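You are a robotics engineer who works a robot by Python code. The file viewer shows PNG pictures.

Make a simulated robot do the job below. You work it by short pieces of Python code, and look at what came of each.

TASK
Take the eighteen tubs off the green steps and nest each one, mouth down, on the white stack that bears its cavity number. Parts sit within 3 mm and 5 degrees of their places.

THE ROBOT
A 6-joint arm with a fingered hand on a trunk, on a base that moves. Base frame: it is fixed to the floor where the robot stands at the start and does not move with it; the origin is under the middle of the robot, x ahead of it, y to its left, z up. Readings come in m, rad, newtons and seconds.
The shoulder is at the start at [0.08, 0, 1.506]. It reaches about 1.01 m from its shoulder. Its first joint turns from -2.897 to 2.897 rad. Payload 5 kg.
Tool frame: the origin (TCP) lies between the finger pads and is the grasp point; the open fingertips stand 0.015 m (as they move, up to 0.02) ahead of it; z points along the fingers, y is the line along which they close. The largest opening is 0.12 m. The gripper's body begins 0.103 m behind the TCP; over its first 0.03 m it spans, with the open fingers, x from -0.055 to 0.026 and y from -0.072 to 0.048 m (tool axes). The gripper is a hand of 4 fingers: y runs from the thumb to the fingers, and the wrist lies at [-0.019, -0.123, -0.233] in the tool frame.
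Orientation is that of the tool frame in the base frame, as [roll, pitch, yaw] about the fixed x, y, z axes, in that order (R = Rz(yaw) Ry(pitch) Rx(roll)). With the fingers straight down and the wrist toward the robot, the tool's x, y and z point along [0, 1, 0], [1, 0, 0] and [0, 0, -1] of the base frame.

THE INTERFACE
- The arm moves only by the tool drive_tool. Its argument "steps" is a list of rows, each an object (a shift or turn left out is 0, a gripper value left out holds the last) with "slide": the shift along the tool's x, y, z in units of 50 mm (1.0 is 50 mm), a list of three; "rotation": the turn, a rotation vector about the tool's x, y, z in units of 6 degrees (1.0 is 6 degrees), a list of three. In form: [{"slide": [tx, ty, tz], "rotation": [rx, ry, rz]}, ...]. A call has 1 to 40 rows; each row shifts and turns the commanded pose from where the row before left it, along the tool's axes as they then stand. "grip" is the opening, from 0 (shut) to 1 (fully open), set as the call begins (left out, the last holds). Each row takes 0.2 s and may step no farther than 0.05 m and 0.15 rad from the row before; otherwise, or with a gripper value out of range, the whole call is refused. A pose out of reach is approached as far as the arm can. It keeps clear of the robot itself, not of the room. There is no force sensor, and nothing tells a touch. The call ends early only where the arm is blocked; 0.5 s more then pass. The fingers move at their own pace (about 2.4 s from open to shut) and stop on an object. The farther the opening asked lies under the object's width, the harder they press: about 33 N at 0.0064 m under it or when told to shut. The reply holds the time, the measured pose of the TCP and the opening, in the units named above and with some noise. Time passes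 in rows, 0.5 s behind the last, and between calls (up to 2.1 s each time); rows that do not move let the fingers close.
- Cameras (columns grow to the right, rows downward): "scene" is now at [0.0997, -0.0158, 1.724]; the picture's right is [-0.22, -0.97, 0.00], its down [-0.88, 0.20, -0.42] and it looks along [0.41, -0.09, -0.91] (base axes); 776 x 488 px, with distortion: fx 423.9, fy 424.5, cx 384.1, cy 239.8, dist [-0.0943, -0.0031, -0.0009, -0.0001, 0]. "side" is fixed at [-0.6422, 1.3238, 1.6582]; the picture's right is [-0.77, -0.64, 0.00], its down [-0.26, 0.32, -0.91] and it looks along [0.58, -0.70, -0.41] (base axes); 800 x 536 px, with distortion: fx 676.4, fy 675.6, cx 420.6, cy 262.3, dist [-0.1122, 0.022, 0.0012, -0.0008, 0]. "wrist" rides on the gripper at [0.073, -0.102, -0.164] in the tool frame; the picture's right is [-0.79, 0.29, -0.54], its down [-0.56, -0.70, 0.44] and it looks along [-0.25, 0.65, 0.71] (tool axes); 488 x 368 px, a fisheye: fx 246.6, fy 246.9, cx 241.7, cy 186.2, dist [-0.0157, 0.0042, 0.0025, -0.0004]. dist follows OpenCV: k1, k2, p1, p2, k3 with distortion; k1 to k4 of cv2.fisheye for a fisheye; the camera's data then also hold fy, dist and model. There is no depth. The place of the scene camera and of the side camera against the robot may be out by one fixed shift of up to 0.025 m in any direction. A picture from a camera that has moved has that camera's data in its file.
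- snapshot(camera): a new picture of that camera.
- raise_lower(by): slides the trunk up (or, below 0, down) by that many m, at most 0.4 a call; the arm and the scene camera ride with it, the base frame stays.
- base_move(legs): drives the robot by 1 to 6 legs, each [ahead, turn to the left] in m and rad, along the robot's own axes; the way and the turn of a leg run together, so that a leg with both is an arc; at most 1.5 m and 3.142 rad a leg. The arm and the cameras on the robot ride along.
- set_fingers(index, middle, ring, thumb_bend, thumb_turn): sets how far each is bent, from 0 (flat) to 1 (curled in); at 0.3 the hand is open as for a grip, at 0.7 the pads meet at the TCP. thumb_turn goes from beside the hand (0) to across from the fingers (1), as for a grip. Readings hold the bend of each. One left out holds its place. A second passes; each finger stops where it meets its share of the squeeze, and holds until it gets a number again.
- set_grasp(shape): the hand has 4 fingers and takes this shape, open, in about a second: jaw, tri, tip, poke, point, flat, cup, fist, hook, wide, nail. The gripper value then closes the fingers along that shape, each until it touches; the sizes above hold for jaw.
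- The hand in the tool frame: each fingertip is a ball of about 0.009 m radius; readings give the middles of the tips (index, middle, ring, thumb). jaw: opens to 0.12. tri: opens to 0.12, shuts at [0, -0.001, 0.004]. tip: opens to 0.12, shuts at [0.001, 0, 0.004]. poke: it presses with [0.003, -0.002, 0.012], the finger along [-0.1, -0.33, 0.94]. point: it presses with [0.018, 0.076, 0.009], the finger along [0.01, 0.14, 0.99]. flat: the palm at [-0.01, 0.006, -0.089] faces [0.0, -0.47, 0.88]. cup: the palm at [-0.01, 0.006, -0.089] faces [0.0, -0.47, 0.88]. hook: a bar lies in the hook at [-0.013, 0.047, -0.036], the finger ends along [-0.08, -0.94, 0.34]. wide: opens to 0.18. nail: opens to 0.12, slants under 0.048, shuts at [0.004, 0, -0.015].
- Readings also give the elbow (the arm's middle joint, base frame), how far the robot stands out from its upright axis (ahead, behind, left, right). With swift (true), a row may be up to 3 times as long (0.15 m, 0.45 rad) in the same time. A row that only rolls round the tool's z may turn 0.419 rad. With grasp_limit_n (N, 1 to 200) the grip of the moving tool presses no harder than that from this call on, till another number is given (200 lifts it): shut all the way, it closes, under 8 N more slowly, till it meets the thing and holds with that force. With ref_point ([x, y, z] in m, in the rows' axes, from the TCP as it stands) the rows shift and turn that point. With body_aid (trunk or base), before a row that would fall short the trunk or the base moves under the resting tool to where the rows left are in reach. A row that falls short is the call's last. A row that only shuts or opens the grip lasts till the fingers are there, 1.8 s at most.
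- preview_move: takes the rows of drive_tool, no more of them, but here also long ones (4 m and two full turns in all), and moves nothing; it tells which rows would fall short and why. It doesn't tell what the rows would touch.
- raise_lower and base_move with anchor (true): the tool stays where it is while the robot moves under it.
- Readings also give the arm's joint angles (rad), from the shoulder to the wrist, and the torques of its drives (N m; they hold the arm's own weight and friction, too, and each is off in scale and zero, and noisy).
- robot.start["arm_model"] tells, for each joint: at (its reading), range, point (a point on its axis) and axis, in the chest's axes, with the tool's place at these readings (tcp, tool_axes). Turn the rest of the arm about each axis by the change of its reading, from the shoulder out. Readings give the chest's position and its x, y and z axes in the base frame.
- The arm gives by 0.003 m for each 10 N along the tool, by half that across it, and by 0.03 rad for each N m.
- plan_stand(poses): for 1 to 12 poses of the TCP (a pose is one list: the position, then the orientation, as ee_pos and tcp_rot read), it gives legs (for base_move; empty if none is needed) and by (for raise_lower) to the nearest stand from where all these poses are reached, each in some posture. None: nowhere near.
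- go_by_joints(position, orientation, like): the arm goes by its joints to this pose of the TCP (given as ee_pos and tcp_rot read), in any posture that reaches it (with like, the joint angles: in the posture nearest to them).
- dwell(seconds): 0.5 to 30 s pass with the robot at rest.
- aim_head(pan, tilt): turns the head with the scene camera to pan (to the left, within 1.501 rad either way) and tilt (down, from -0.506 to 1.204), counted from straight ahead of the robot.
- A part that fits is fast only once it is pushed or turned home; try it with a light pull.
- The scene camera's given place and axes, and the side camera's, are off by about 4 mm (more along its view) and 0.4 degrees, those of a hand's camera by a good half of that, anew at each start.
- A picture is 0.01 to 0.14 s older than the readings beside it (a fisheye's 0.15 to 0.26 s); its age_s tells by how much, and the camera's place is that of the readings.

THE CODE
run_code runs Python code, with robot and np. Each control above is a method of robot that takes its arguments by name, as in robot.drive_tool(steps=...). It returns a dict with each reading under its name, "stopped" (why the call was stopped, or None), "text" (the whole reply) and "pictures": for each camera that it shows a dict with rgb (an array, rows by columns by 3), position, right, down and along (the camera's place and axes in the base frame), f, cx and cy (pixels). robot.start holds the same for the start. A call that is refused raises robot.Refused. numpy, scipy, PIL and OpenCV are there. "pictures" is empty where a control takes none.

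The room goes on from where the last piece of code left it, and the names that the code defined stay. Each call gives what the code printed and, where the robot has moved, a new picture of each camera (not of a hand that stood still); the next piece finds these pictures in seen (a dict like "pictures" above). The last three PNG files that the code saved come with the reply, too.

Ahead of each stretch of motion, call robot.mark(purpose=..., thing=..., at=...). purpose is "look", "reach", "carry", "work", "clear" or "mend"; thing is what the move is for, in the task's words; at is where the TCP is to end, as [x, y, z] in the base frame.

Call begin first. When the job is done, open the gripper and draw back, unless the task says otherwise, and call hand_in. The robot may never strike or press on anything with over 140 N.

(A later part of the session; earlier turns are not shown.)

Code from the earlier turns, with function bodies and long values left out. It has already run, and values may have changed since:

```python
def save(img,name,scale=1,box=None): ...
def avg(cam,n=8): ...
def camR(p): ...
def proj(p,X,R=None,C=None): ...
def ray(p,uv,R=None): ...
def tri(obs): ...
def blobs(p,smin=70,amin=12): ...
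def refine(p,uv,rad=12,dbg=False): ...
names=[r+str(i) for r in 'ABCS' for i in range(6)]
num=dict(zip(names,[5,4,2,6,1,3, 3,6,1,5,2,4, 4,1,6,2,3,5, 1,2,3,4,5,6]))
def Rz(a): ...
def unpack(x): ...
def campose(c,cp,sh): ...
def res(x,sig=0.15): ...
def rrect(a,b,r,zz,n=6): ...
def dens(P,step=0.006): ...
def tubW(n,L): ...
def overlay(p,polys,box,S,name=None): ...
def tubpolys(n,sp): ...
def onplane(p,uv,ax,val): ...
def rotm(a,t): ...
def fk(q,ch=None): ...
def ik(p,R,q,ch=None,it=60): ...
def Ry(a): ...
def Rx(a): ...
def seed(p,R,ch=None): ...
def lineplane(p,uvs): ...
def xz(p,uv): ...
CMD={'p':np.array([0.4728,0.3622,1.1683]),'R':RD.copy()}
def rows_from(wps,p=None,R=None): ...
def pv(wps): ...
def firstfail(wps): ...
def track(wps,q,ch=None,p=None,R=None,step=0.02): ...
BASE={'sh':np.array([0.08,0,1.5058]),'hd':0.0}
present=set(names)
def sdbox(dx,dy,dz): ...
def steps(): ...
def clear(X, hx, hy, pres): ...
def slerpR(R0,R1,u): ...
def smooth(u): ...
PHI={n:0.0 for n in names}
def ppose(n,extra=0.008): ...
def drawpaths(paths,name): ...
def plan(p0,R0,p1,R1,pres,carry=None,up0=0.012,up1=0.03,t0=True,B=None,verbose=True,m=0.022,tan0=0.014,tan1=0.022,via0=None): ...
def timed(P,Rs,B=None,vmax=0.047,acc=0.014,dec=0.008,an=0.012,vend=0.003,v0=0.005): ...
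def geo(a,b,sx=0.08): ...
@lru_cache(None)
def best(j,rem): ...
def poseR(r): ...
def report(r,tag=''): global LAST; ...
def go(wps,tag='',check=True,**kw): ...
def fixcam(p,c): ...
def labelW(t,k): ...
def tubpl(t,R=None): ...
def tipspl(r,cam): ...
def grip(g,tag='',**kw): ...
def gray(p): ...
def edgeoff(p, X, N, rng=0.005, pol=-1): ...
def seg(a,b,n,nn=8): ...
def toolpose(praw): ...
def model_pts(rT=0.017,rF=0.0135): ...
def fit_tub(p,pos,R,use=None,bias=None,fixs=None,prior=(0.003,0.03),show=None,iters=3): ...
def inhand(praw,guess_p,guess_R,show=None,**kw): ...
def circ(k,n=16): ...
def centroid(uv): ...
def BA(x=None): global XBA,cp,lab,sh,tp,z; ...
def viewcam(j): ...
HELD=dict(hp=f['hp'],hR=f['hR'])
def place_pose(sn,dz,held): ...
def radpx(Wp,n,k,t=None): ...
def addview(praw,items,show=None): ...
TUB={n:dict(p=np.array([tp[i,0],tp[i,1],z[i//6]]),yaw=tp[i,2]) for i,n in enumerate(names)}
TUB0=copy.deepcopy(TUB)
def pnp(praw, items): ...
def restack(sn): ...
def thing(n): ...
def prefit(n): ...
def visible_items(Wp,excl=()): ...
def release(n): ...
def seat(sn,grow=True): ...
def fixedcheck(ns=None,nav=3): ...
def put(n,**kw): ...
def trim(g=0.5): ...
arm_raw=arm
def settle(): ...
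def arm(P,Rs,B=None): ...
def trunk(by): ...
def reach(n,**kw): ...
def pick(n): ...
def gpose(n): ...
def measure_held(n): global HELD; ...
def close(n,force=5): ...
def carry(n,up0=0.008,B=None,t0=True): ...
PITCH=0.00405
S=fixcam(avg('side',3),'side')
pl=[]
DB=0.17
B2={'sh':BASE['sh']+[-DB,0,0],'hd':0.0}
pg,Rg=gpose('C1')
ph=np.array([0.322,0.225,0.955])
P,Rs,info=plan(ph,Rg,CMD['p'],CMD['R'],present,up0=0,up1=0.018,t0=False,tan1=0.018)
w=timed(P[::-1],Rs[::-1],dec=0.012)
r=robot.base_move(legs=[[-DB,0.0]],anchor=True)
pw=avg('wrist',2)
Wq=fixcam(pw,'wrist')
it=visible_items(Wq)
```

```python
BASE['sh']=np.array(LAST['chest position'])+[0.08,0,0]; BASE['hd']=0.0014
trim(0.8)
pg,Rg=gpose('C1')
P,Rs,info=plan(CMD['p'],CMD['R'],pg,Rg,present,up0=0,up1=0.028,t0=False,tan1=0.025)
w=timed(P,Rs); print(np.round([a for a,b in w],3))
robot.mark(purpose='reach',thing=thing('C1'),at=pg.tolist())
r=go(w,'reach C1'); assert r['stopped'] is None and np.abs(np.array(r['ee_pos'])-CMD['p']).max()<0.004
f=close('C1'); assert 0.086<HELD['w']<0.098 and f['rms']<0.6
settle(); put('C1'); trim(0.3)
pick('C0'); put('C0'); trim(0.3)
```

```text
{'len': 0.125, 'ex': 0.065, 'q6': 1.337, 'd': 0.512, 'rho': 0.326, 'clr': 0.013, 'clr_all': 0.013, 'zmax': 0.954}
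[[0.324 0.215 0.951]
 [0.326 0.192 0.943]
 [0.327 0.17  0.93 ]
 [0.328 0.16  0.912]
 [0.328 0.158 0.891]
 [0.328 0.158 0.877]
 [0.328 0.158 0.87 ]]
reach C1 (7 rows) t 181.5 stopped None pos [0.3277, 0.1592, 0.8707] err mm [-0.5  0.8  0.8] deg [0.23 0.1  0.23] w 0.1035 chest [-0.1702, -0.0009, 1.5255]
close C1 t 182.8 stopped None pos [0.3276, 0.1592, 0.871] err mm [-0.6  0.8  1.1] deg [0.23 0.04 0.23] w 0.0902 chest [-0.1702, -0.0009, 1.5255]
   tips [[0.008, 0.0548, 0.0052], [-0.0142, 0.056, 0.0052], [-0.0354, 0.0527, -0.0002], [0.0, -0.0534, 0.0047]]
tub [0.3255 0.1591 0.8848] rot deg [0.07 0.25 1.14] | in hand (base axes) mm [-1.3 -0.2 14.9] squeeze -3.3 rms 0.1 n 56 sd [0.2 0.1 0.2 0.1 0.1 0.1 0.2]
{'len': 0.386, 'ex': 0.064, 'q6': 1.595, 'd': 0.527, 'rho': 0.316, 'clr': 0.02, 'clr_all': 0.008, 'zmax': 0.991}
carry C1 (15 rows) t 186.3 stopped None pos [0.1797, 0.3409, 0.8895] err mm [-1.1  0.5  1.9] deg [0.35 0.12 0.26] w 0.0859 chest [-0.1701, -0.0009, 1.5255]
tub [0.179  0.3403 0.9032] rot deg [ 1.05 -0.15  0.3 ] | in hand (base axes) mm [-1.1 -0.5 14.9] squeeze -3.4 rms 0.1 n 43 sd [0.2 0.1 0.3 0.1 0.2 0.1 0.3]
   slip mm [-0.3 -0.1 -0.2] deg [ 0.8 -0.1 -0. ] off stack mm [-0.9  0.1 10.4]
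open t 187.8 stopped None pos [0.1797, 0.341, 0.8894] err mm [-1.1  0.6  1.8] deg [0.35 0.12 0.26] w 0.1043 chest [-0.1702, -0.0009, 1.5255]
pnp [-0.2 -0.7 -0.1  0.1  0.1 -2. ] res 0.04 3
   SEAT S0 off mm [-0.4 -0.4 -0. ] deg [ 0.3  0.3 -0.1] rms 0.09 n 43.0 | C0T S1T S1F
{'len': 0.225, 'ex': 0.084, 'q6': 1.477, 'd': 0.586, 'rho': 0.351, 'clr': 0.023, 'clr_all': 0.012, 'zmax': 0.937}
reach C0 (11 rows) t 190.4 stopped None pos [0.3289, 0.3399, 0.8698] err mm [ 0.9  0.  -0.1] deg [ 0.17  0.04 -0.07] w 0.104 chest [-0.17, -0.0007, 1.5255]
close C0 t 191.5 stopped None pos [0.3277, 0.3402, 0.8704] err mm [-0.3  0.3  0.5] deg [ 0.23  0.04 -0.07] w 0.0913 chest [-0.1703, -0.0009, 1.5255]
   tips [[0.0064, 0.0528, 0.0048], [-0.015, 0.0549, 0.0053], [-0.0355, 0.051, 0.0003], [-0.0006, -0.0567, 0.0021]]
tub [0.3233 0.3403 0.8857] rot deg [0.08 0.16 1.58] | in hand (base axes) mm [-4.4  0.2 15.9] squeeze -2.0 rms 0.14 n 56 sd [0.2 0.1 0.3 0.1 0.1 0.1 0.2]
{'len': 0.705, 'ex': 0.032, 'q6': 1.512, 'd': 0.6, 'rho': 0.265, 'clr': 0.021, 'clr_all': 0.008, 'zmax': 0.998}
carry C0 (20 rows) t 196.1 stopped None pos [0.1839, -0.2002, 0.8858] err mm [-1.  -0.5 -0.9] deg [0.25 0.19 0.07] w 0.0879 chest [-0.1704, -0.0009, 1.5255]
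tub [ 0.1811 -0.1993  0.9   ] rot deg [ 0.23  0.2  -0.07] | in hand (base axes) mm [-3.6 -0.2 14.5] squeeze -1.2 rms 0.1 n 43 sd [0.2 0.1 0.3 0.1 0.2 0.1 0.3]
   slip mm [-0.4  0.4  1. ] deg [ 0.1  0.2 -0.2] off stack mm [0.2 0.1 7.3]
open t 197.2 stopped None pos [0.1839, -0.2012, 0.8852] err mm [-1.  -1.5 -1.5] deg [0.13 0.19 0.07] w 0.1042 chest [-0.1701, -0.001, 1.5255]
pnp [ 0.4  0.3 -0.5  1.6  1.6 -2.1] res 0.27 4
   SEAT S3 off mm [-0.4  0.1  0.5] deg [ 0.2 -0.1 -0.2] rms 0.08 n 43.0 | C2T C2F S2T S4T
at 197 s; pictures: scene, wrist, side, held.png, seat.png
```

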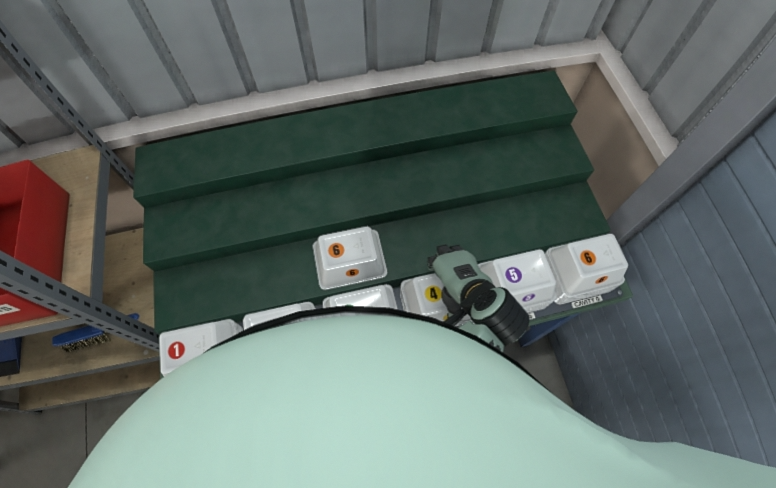

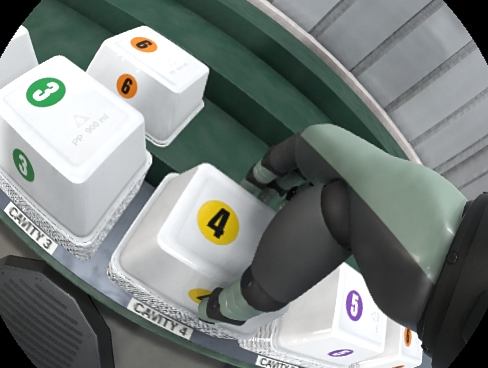

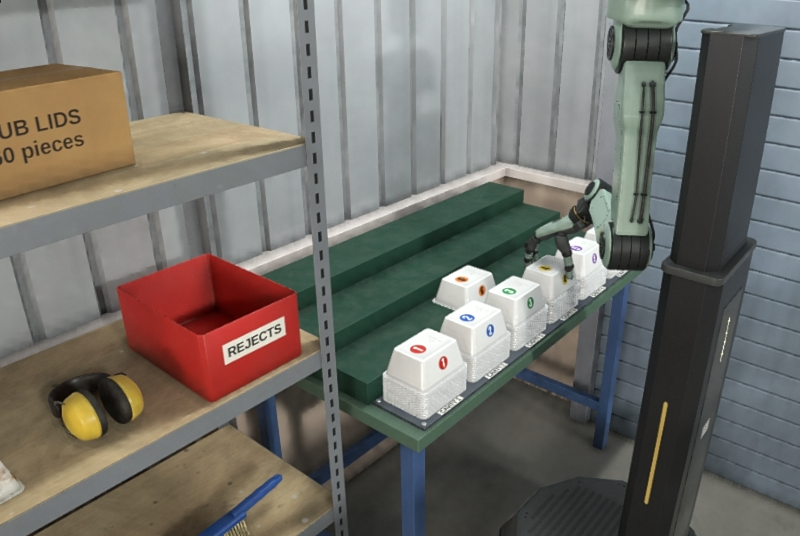

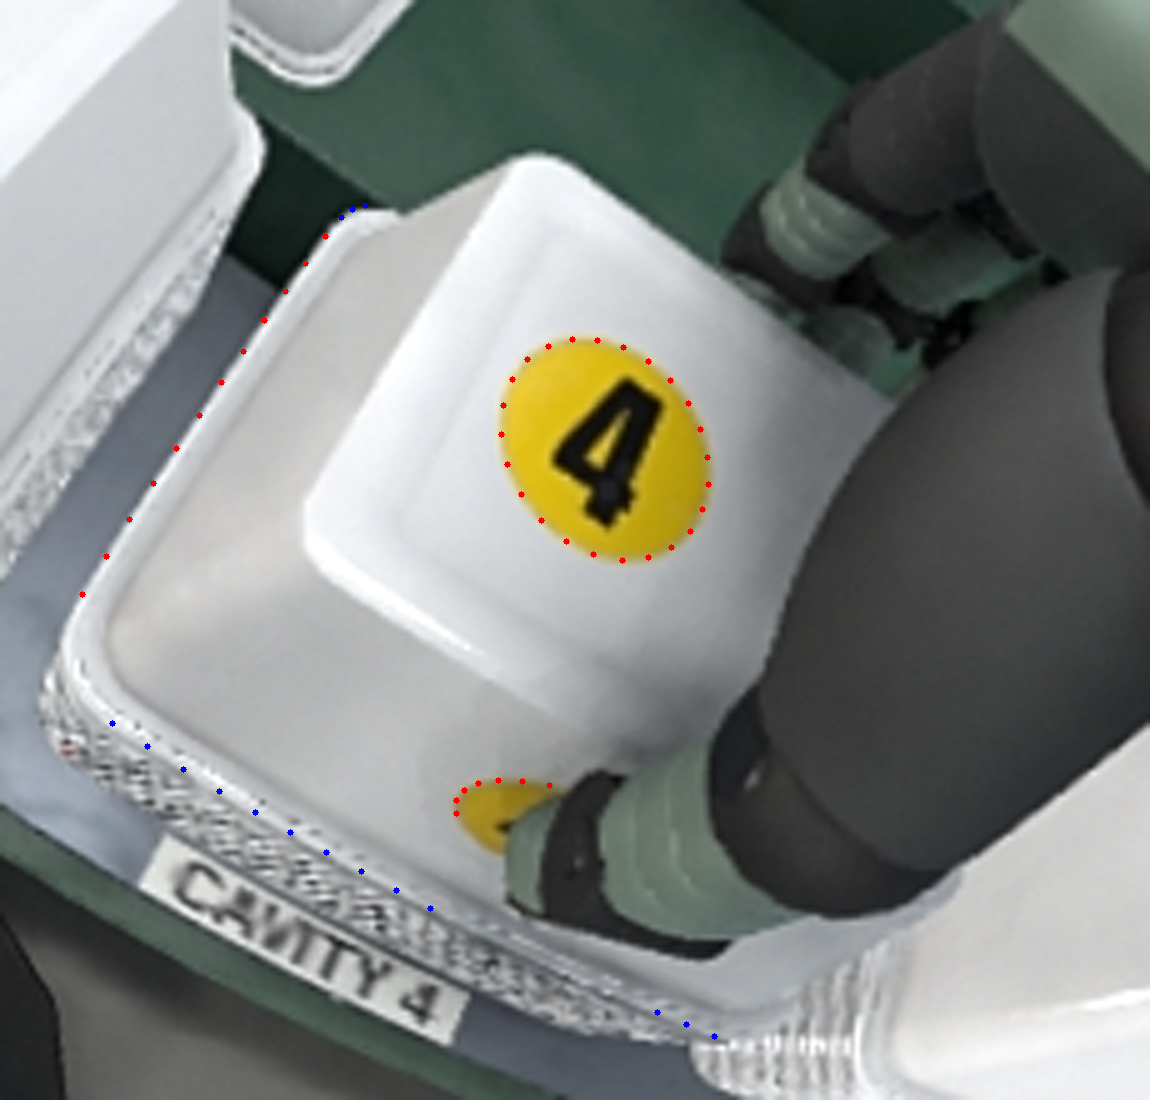

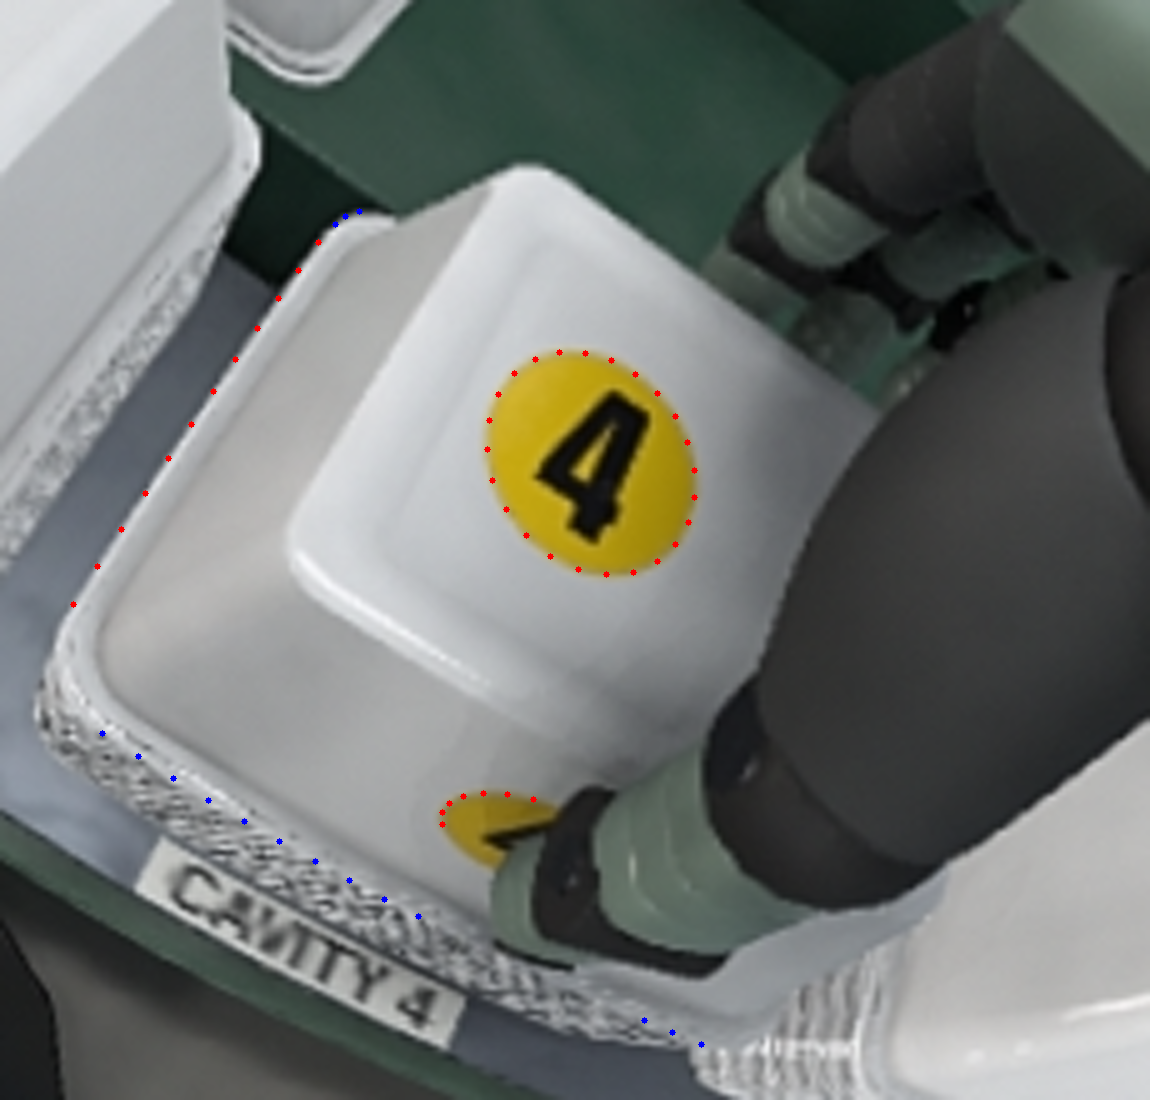

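```python
pick('C2'); put('C2')
p=CMD['p'].copy(); pe=np.array([0.15,-0.56,1.04])
P=np.array([p,p+[0,0,0.03],p+[-0.003,0,0.06],p+[-0.012,0,0.1],pe]); Rs=np.array([CMD['R']]*5)
print({k:np.round(v,3) for k,v in arm_raw(P,Rs).items()})
robot.mark(purpose='clear',thing='tub 6 on stack 6',at=pe.tolist())
r=go(timed(P,Rs,dec=0.012),'clear',grip=1.0)
o=fixedcheck(None,4)
save(o['side']['rgb'],'a.png',6,(360,210,650,440))
save(o['scene']['rgb'],'b.png',3,(120,200,680,400))
save(avg('wrist',2)['rgb'],'c.png',3)
print(sorted(present))
```

```text
{'len': 0.311, 'ex': 0.032, 'q6': 1.389, 'd': 0.495, 'rho': 0.268, 'clr': 0.022, 'clr_all': 0.008, 'zmax': 0.932}
reach C2 (13 rows) t 200.3 stopped None pos [0.3284, -0.0188, 0.8695] err mm [-0.2  1.1 -0.4] deg [-0.    0.03  0.16] w 0.103 chest [-0.1703, -0.001, 1.5255]
close C2 t 201.6 stopped None pos [0.3285, -0.0189, 0.8698] err mm [-0.1  1.  -0.1] deg [-0.    0.03  0.16] w 0.0918 chest [-0.1702, -0.001, 1.5255]
   tips [[0.0072, 0.0547, 0.0056], [-0.0148, 0.0549, 0.0053], [-0.0355, 0.0532, 0.0005], [0.0008, -0.0543, 0.0038]]
tub [ 0.3274 -0.0187  0.8861] rot deg [ 0.18  0.2  -1.21] | in hand (base axes) mm [-1.9 -0.4 15.4] squeeze -3.3 rms 0.11 n 56 sd [0.2 0.1 0.3 0.1 0.1 0.1 0.2]
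{'len': 0.688, 'ex': 0.034, 'q6': 1.632, 'd': 0.69, 'rho': 0.292, 'clr': 0.021, 'clr_all': 0.008, 'zmax': 0.991}
carry C2 (20 rows) t 206.0 stopped None pos [0.184, -0.5593, 0.8866] err mm [ 1.2 -0.6 -0.6] deg [ 0.28  0.2  -0.08] w 0.0877 chest [-0.1706, -0.0011, 1.5255]
tub [ 0.1799 -0.5591  0.9005] rot deg [-0.01  0.21 -0.01] | in hand (base axes) mm [-2.7 -0.3 15.1] squeeze -2.2 rms 0.08 n 43 sd [0.2 0.1 0.3 0.1 0.2 0.1 0.3]
   slip mm [ 0.1 -1.2  0. ] deg [-0.1  0.2 -0. ] off stack mm [-1.3 -0.   7.8]
open t 207.4 stopped None pos [0.1835, -0.5577, 0.886] err mm [ 0.7  1.  -1.2] deg [ 0.28  0.2  -0.08] w 0.1055 chest [-0.1703, -0.0013, 1.5255]
   SEAT S5 off mm [-1.5 -1.9  0.3] deg [ 0.2 -0.3 -0.1] rms 0.11 n 43.0 | S4T S4F
{'ex': array([0.148, 0.146, 0.143, 0.139, 0.13 ]), 'ez': array([1.221, 1.213, 1.208, 1.206, 1.208]), 'q6': array([1.288, 1.379, 1.464, 1.573, 1.713]), 'd': array([0.724, 0.708, 0.692, 0.671, 0.645]), 'rho': array([0.6  , 0.6  , 0.599, 0.597, 0.594]), 'hd': array([-1.32 , -1.32 , -1.324, -1.339, -1.374]), 'al': array([0.731, 0.7  , 0.683, 0.673, 0.682])}
clear (7 rows) t 209.2 stopped None pos [0.1516, -0.5614, 1.0388] err mm [ 1.6 -1.4 -1.2] deg [ 0.17  0.08 -0.08] w 0.1199 chest [-0.1702, -0.0012, 1.5255]
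side S0 n=3  T: [0.1  0.09] px (as height -0.2 mm) F: [0.08 0.19] px (as height -0.5 mm)
side S1 n=3  T: [-0.19  0.11] px (as height -0.3 mm) F: [-0.17  0.02] px (as height -0.1 mm)
side S2 n=3  T: [-0.14  0.1 ] px (as height -0.3 mm) F: [-0.16  0.08] px (as height -0.3 mm)
side S3 n=3  T: [-0.03  0.03] px (as height -0.1 mm) F: [-0.12  0.13] px (as height -0.4 mm)
side S4 n=3  T: [-0.21 -0.07] px (as height 0.2 mm)
scene S4 n=3  T: [-0.31 -0.13] px (as height -0.5 mm) F: [-0.26 -0.2 ] px (as height -0.2 mm)
scene S5 n=3  T: [-0.31 -0.19] px (as height -0.4 mm) F: [-0.28 -0.17] px (as height -0.5 mm)
['S0', 'S1', 'S2', 'S3', 'S4', 'S5']
at 209 s; pictures: scene, wrist, side, a.png, b.png, c.png
```

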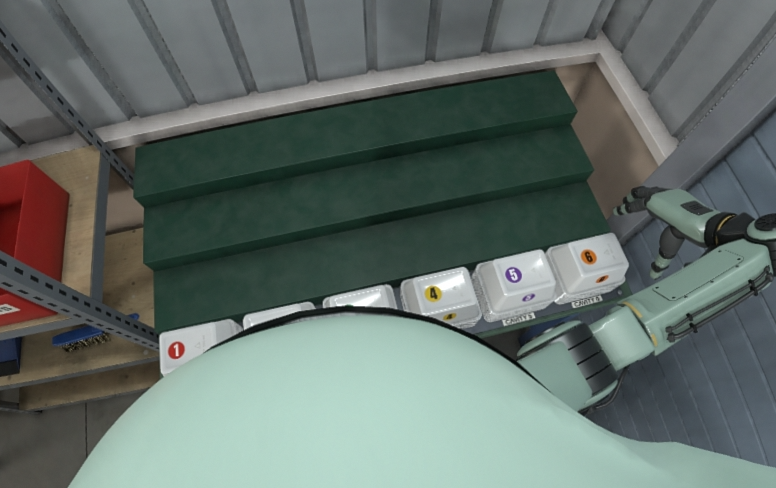

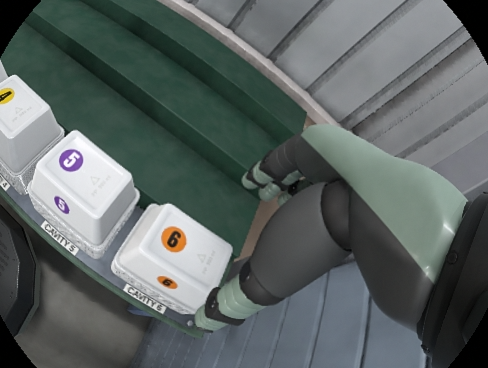

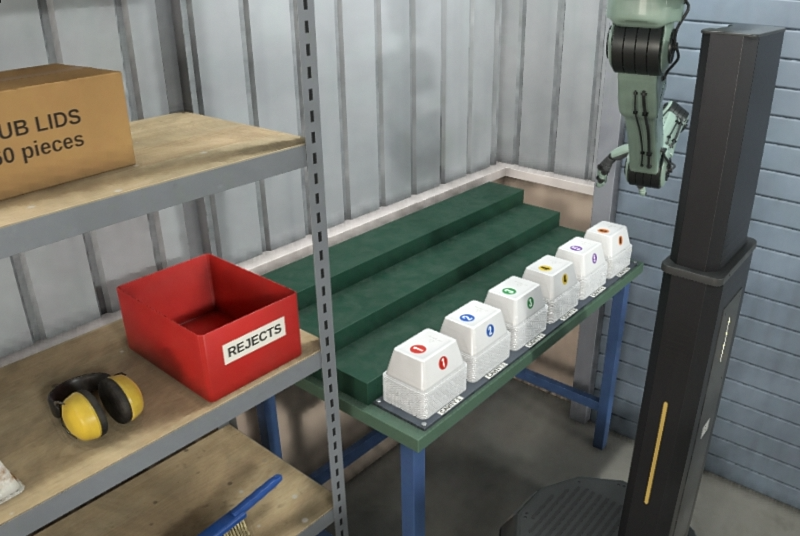

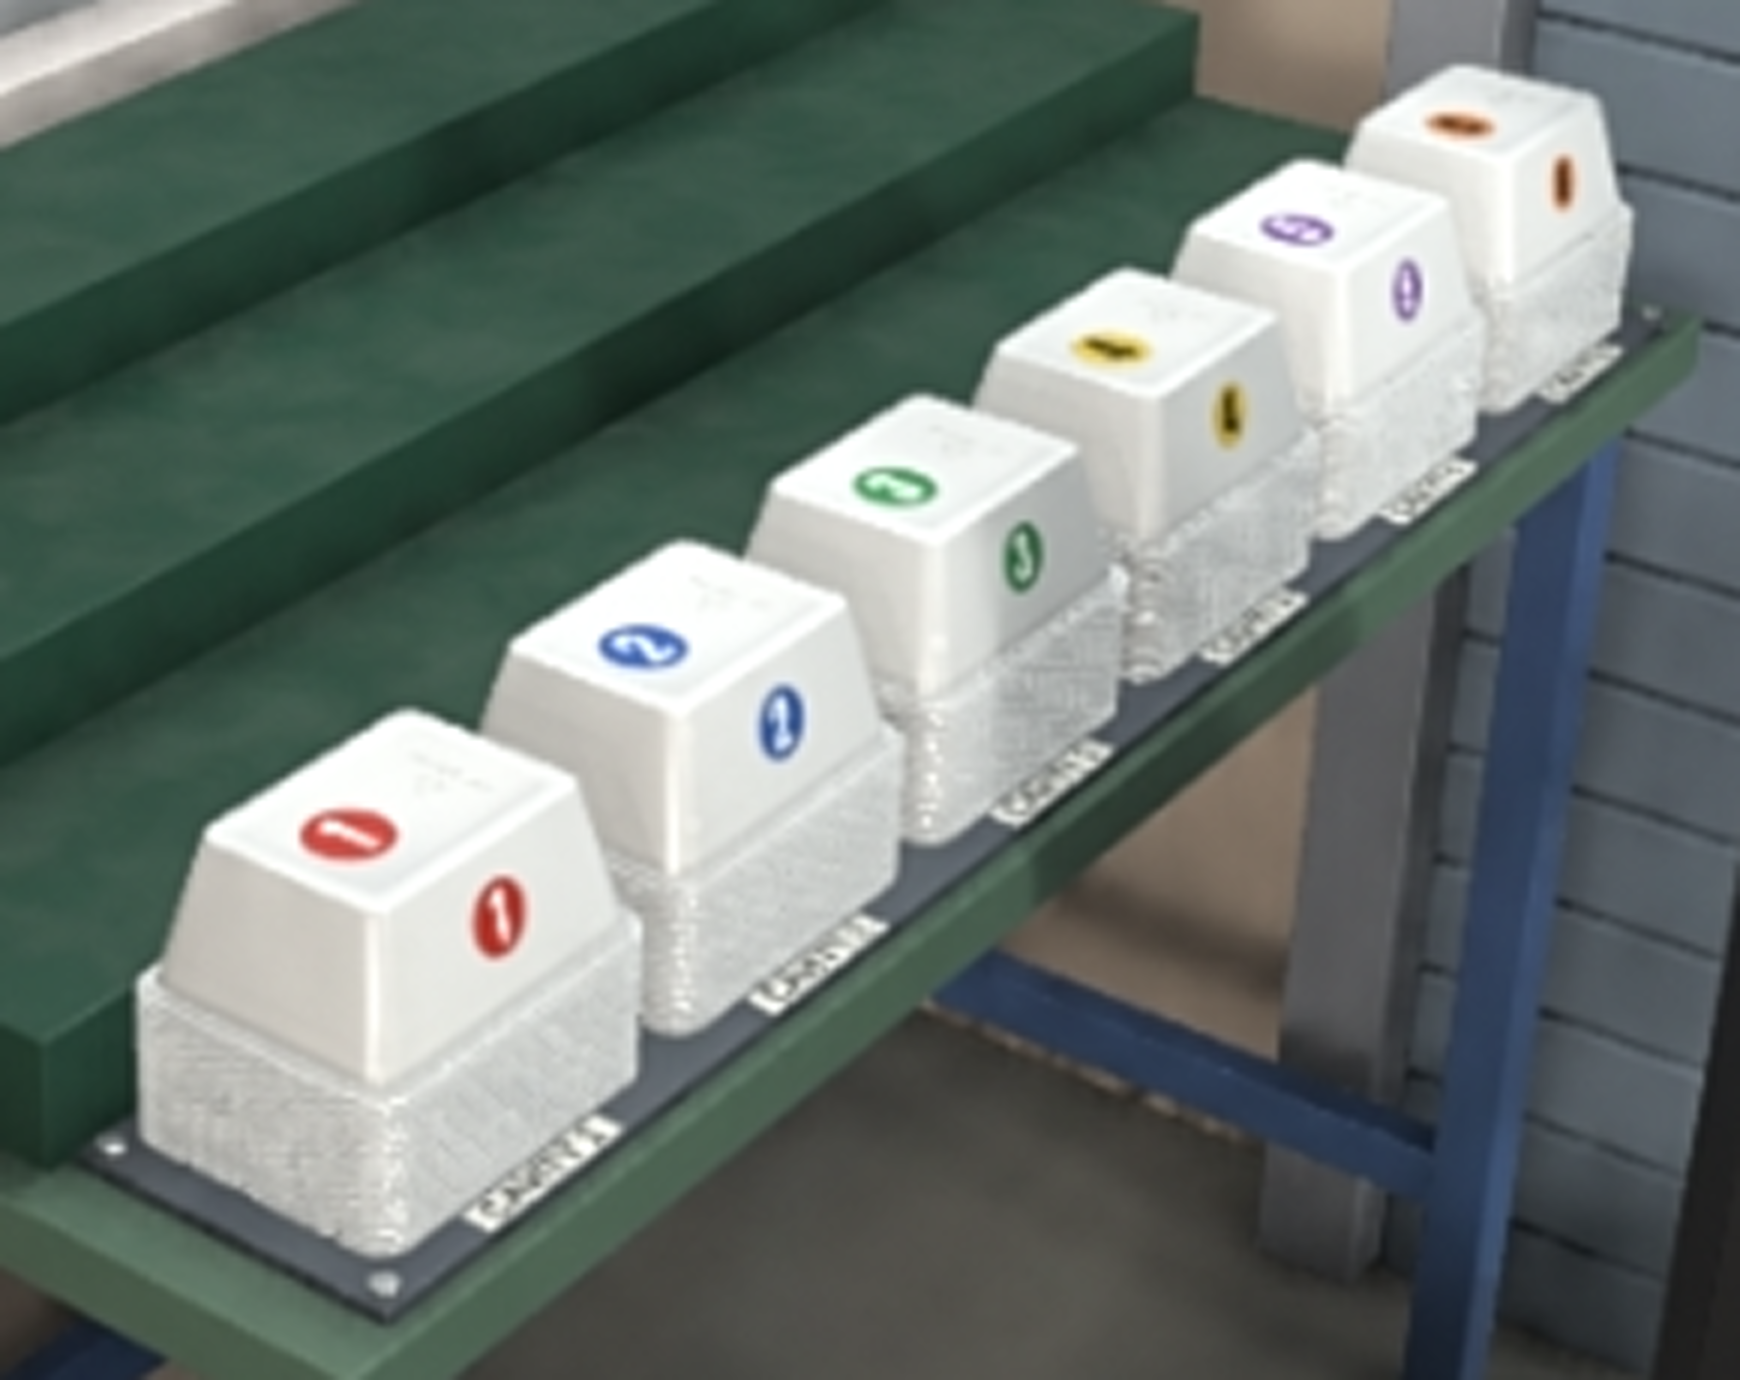

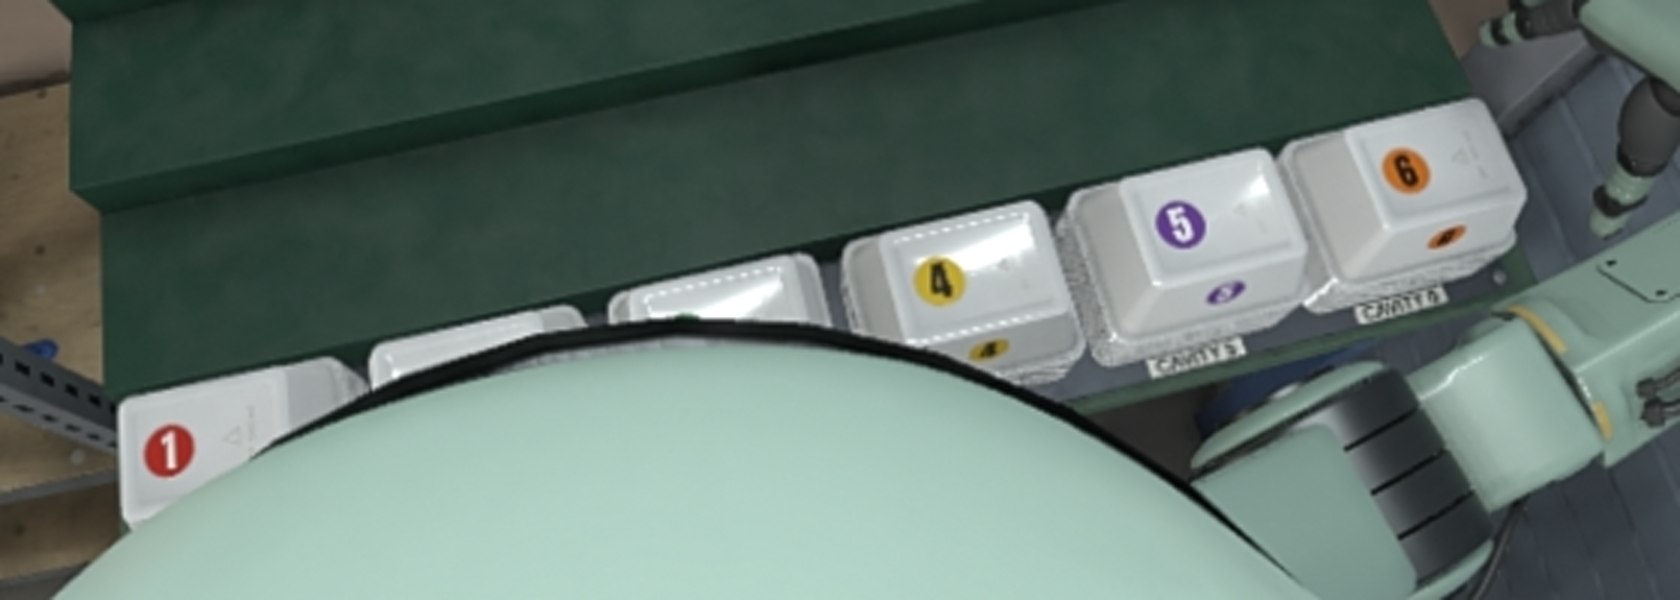

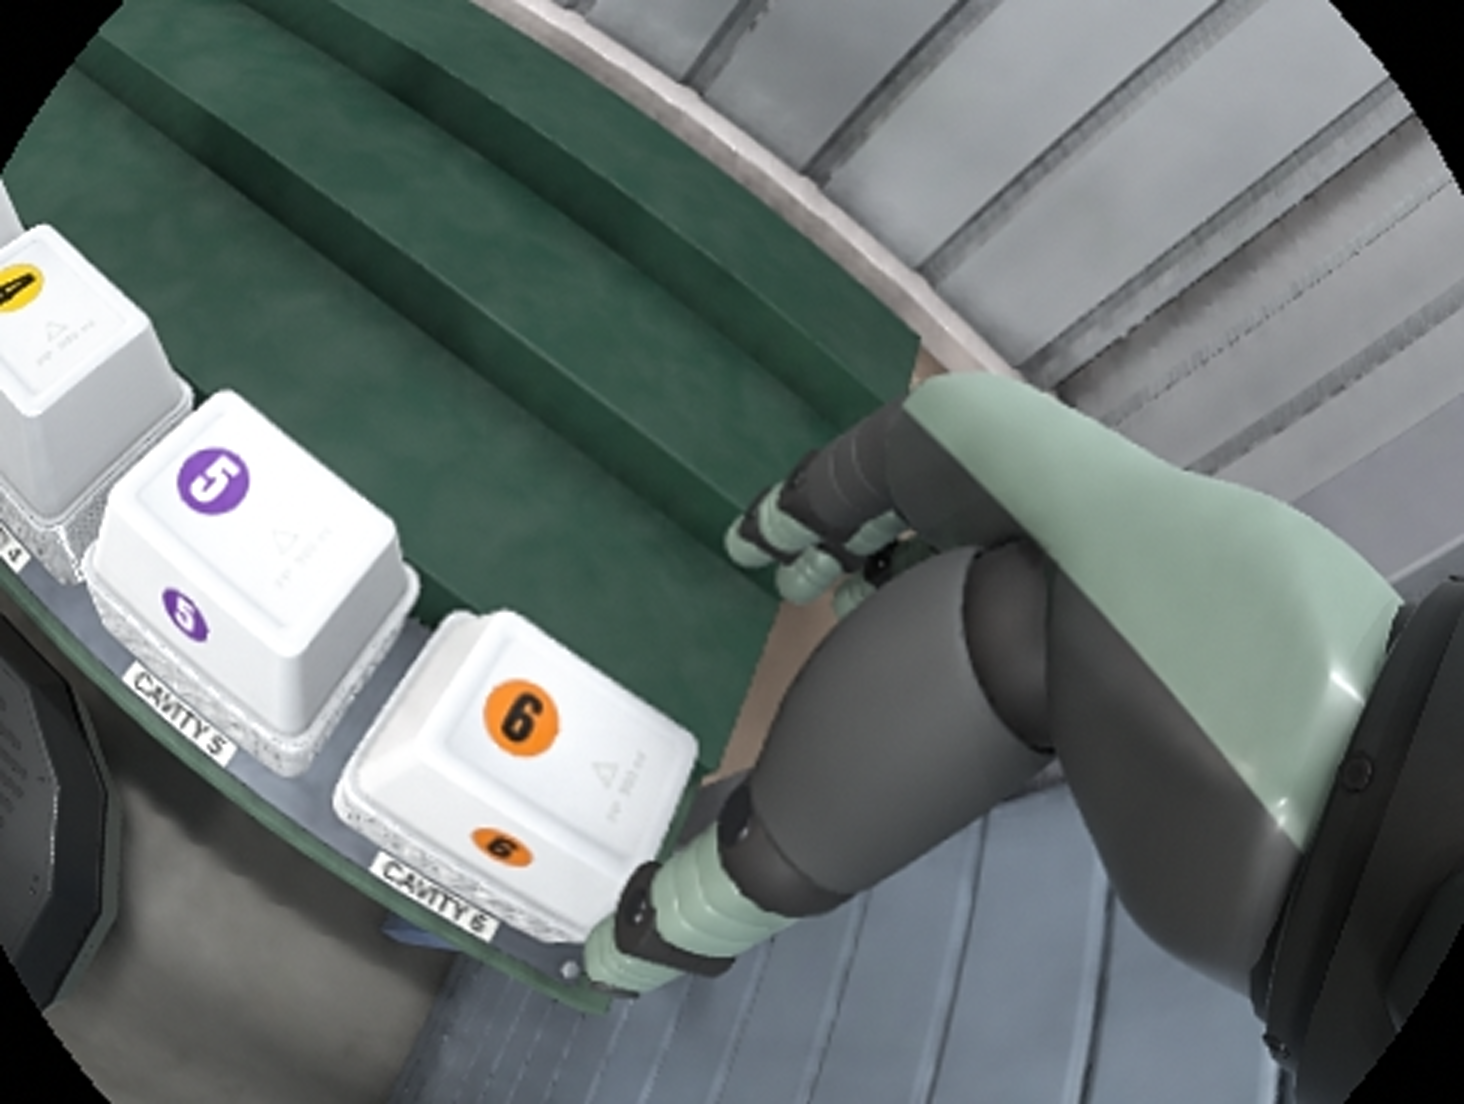

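Request:
hand_in()

```text
Handed in.
```

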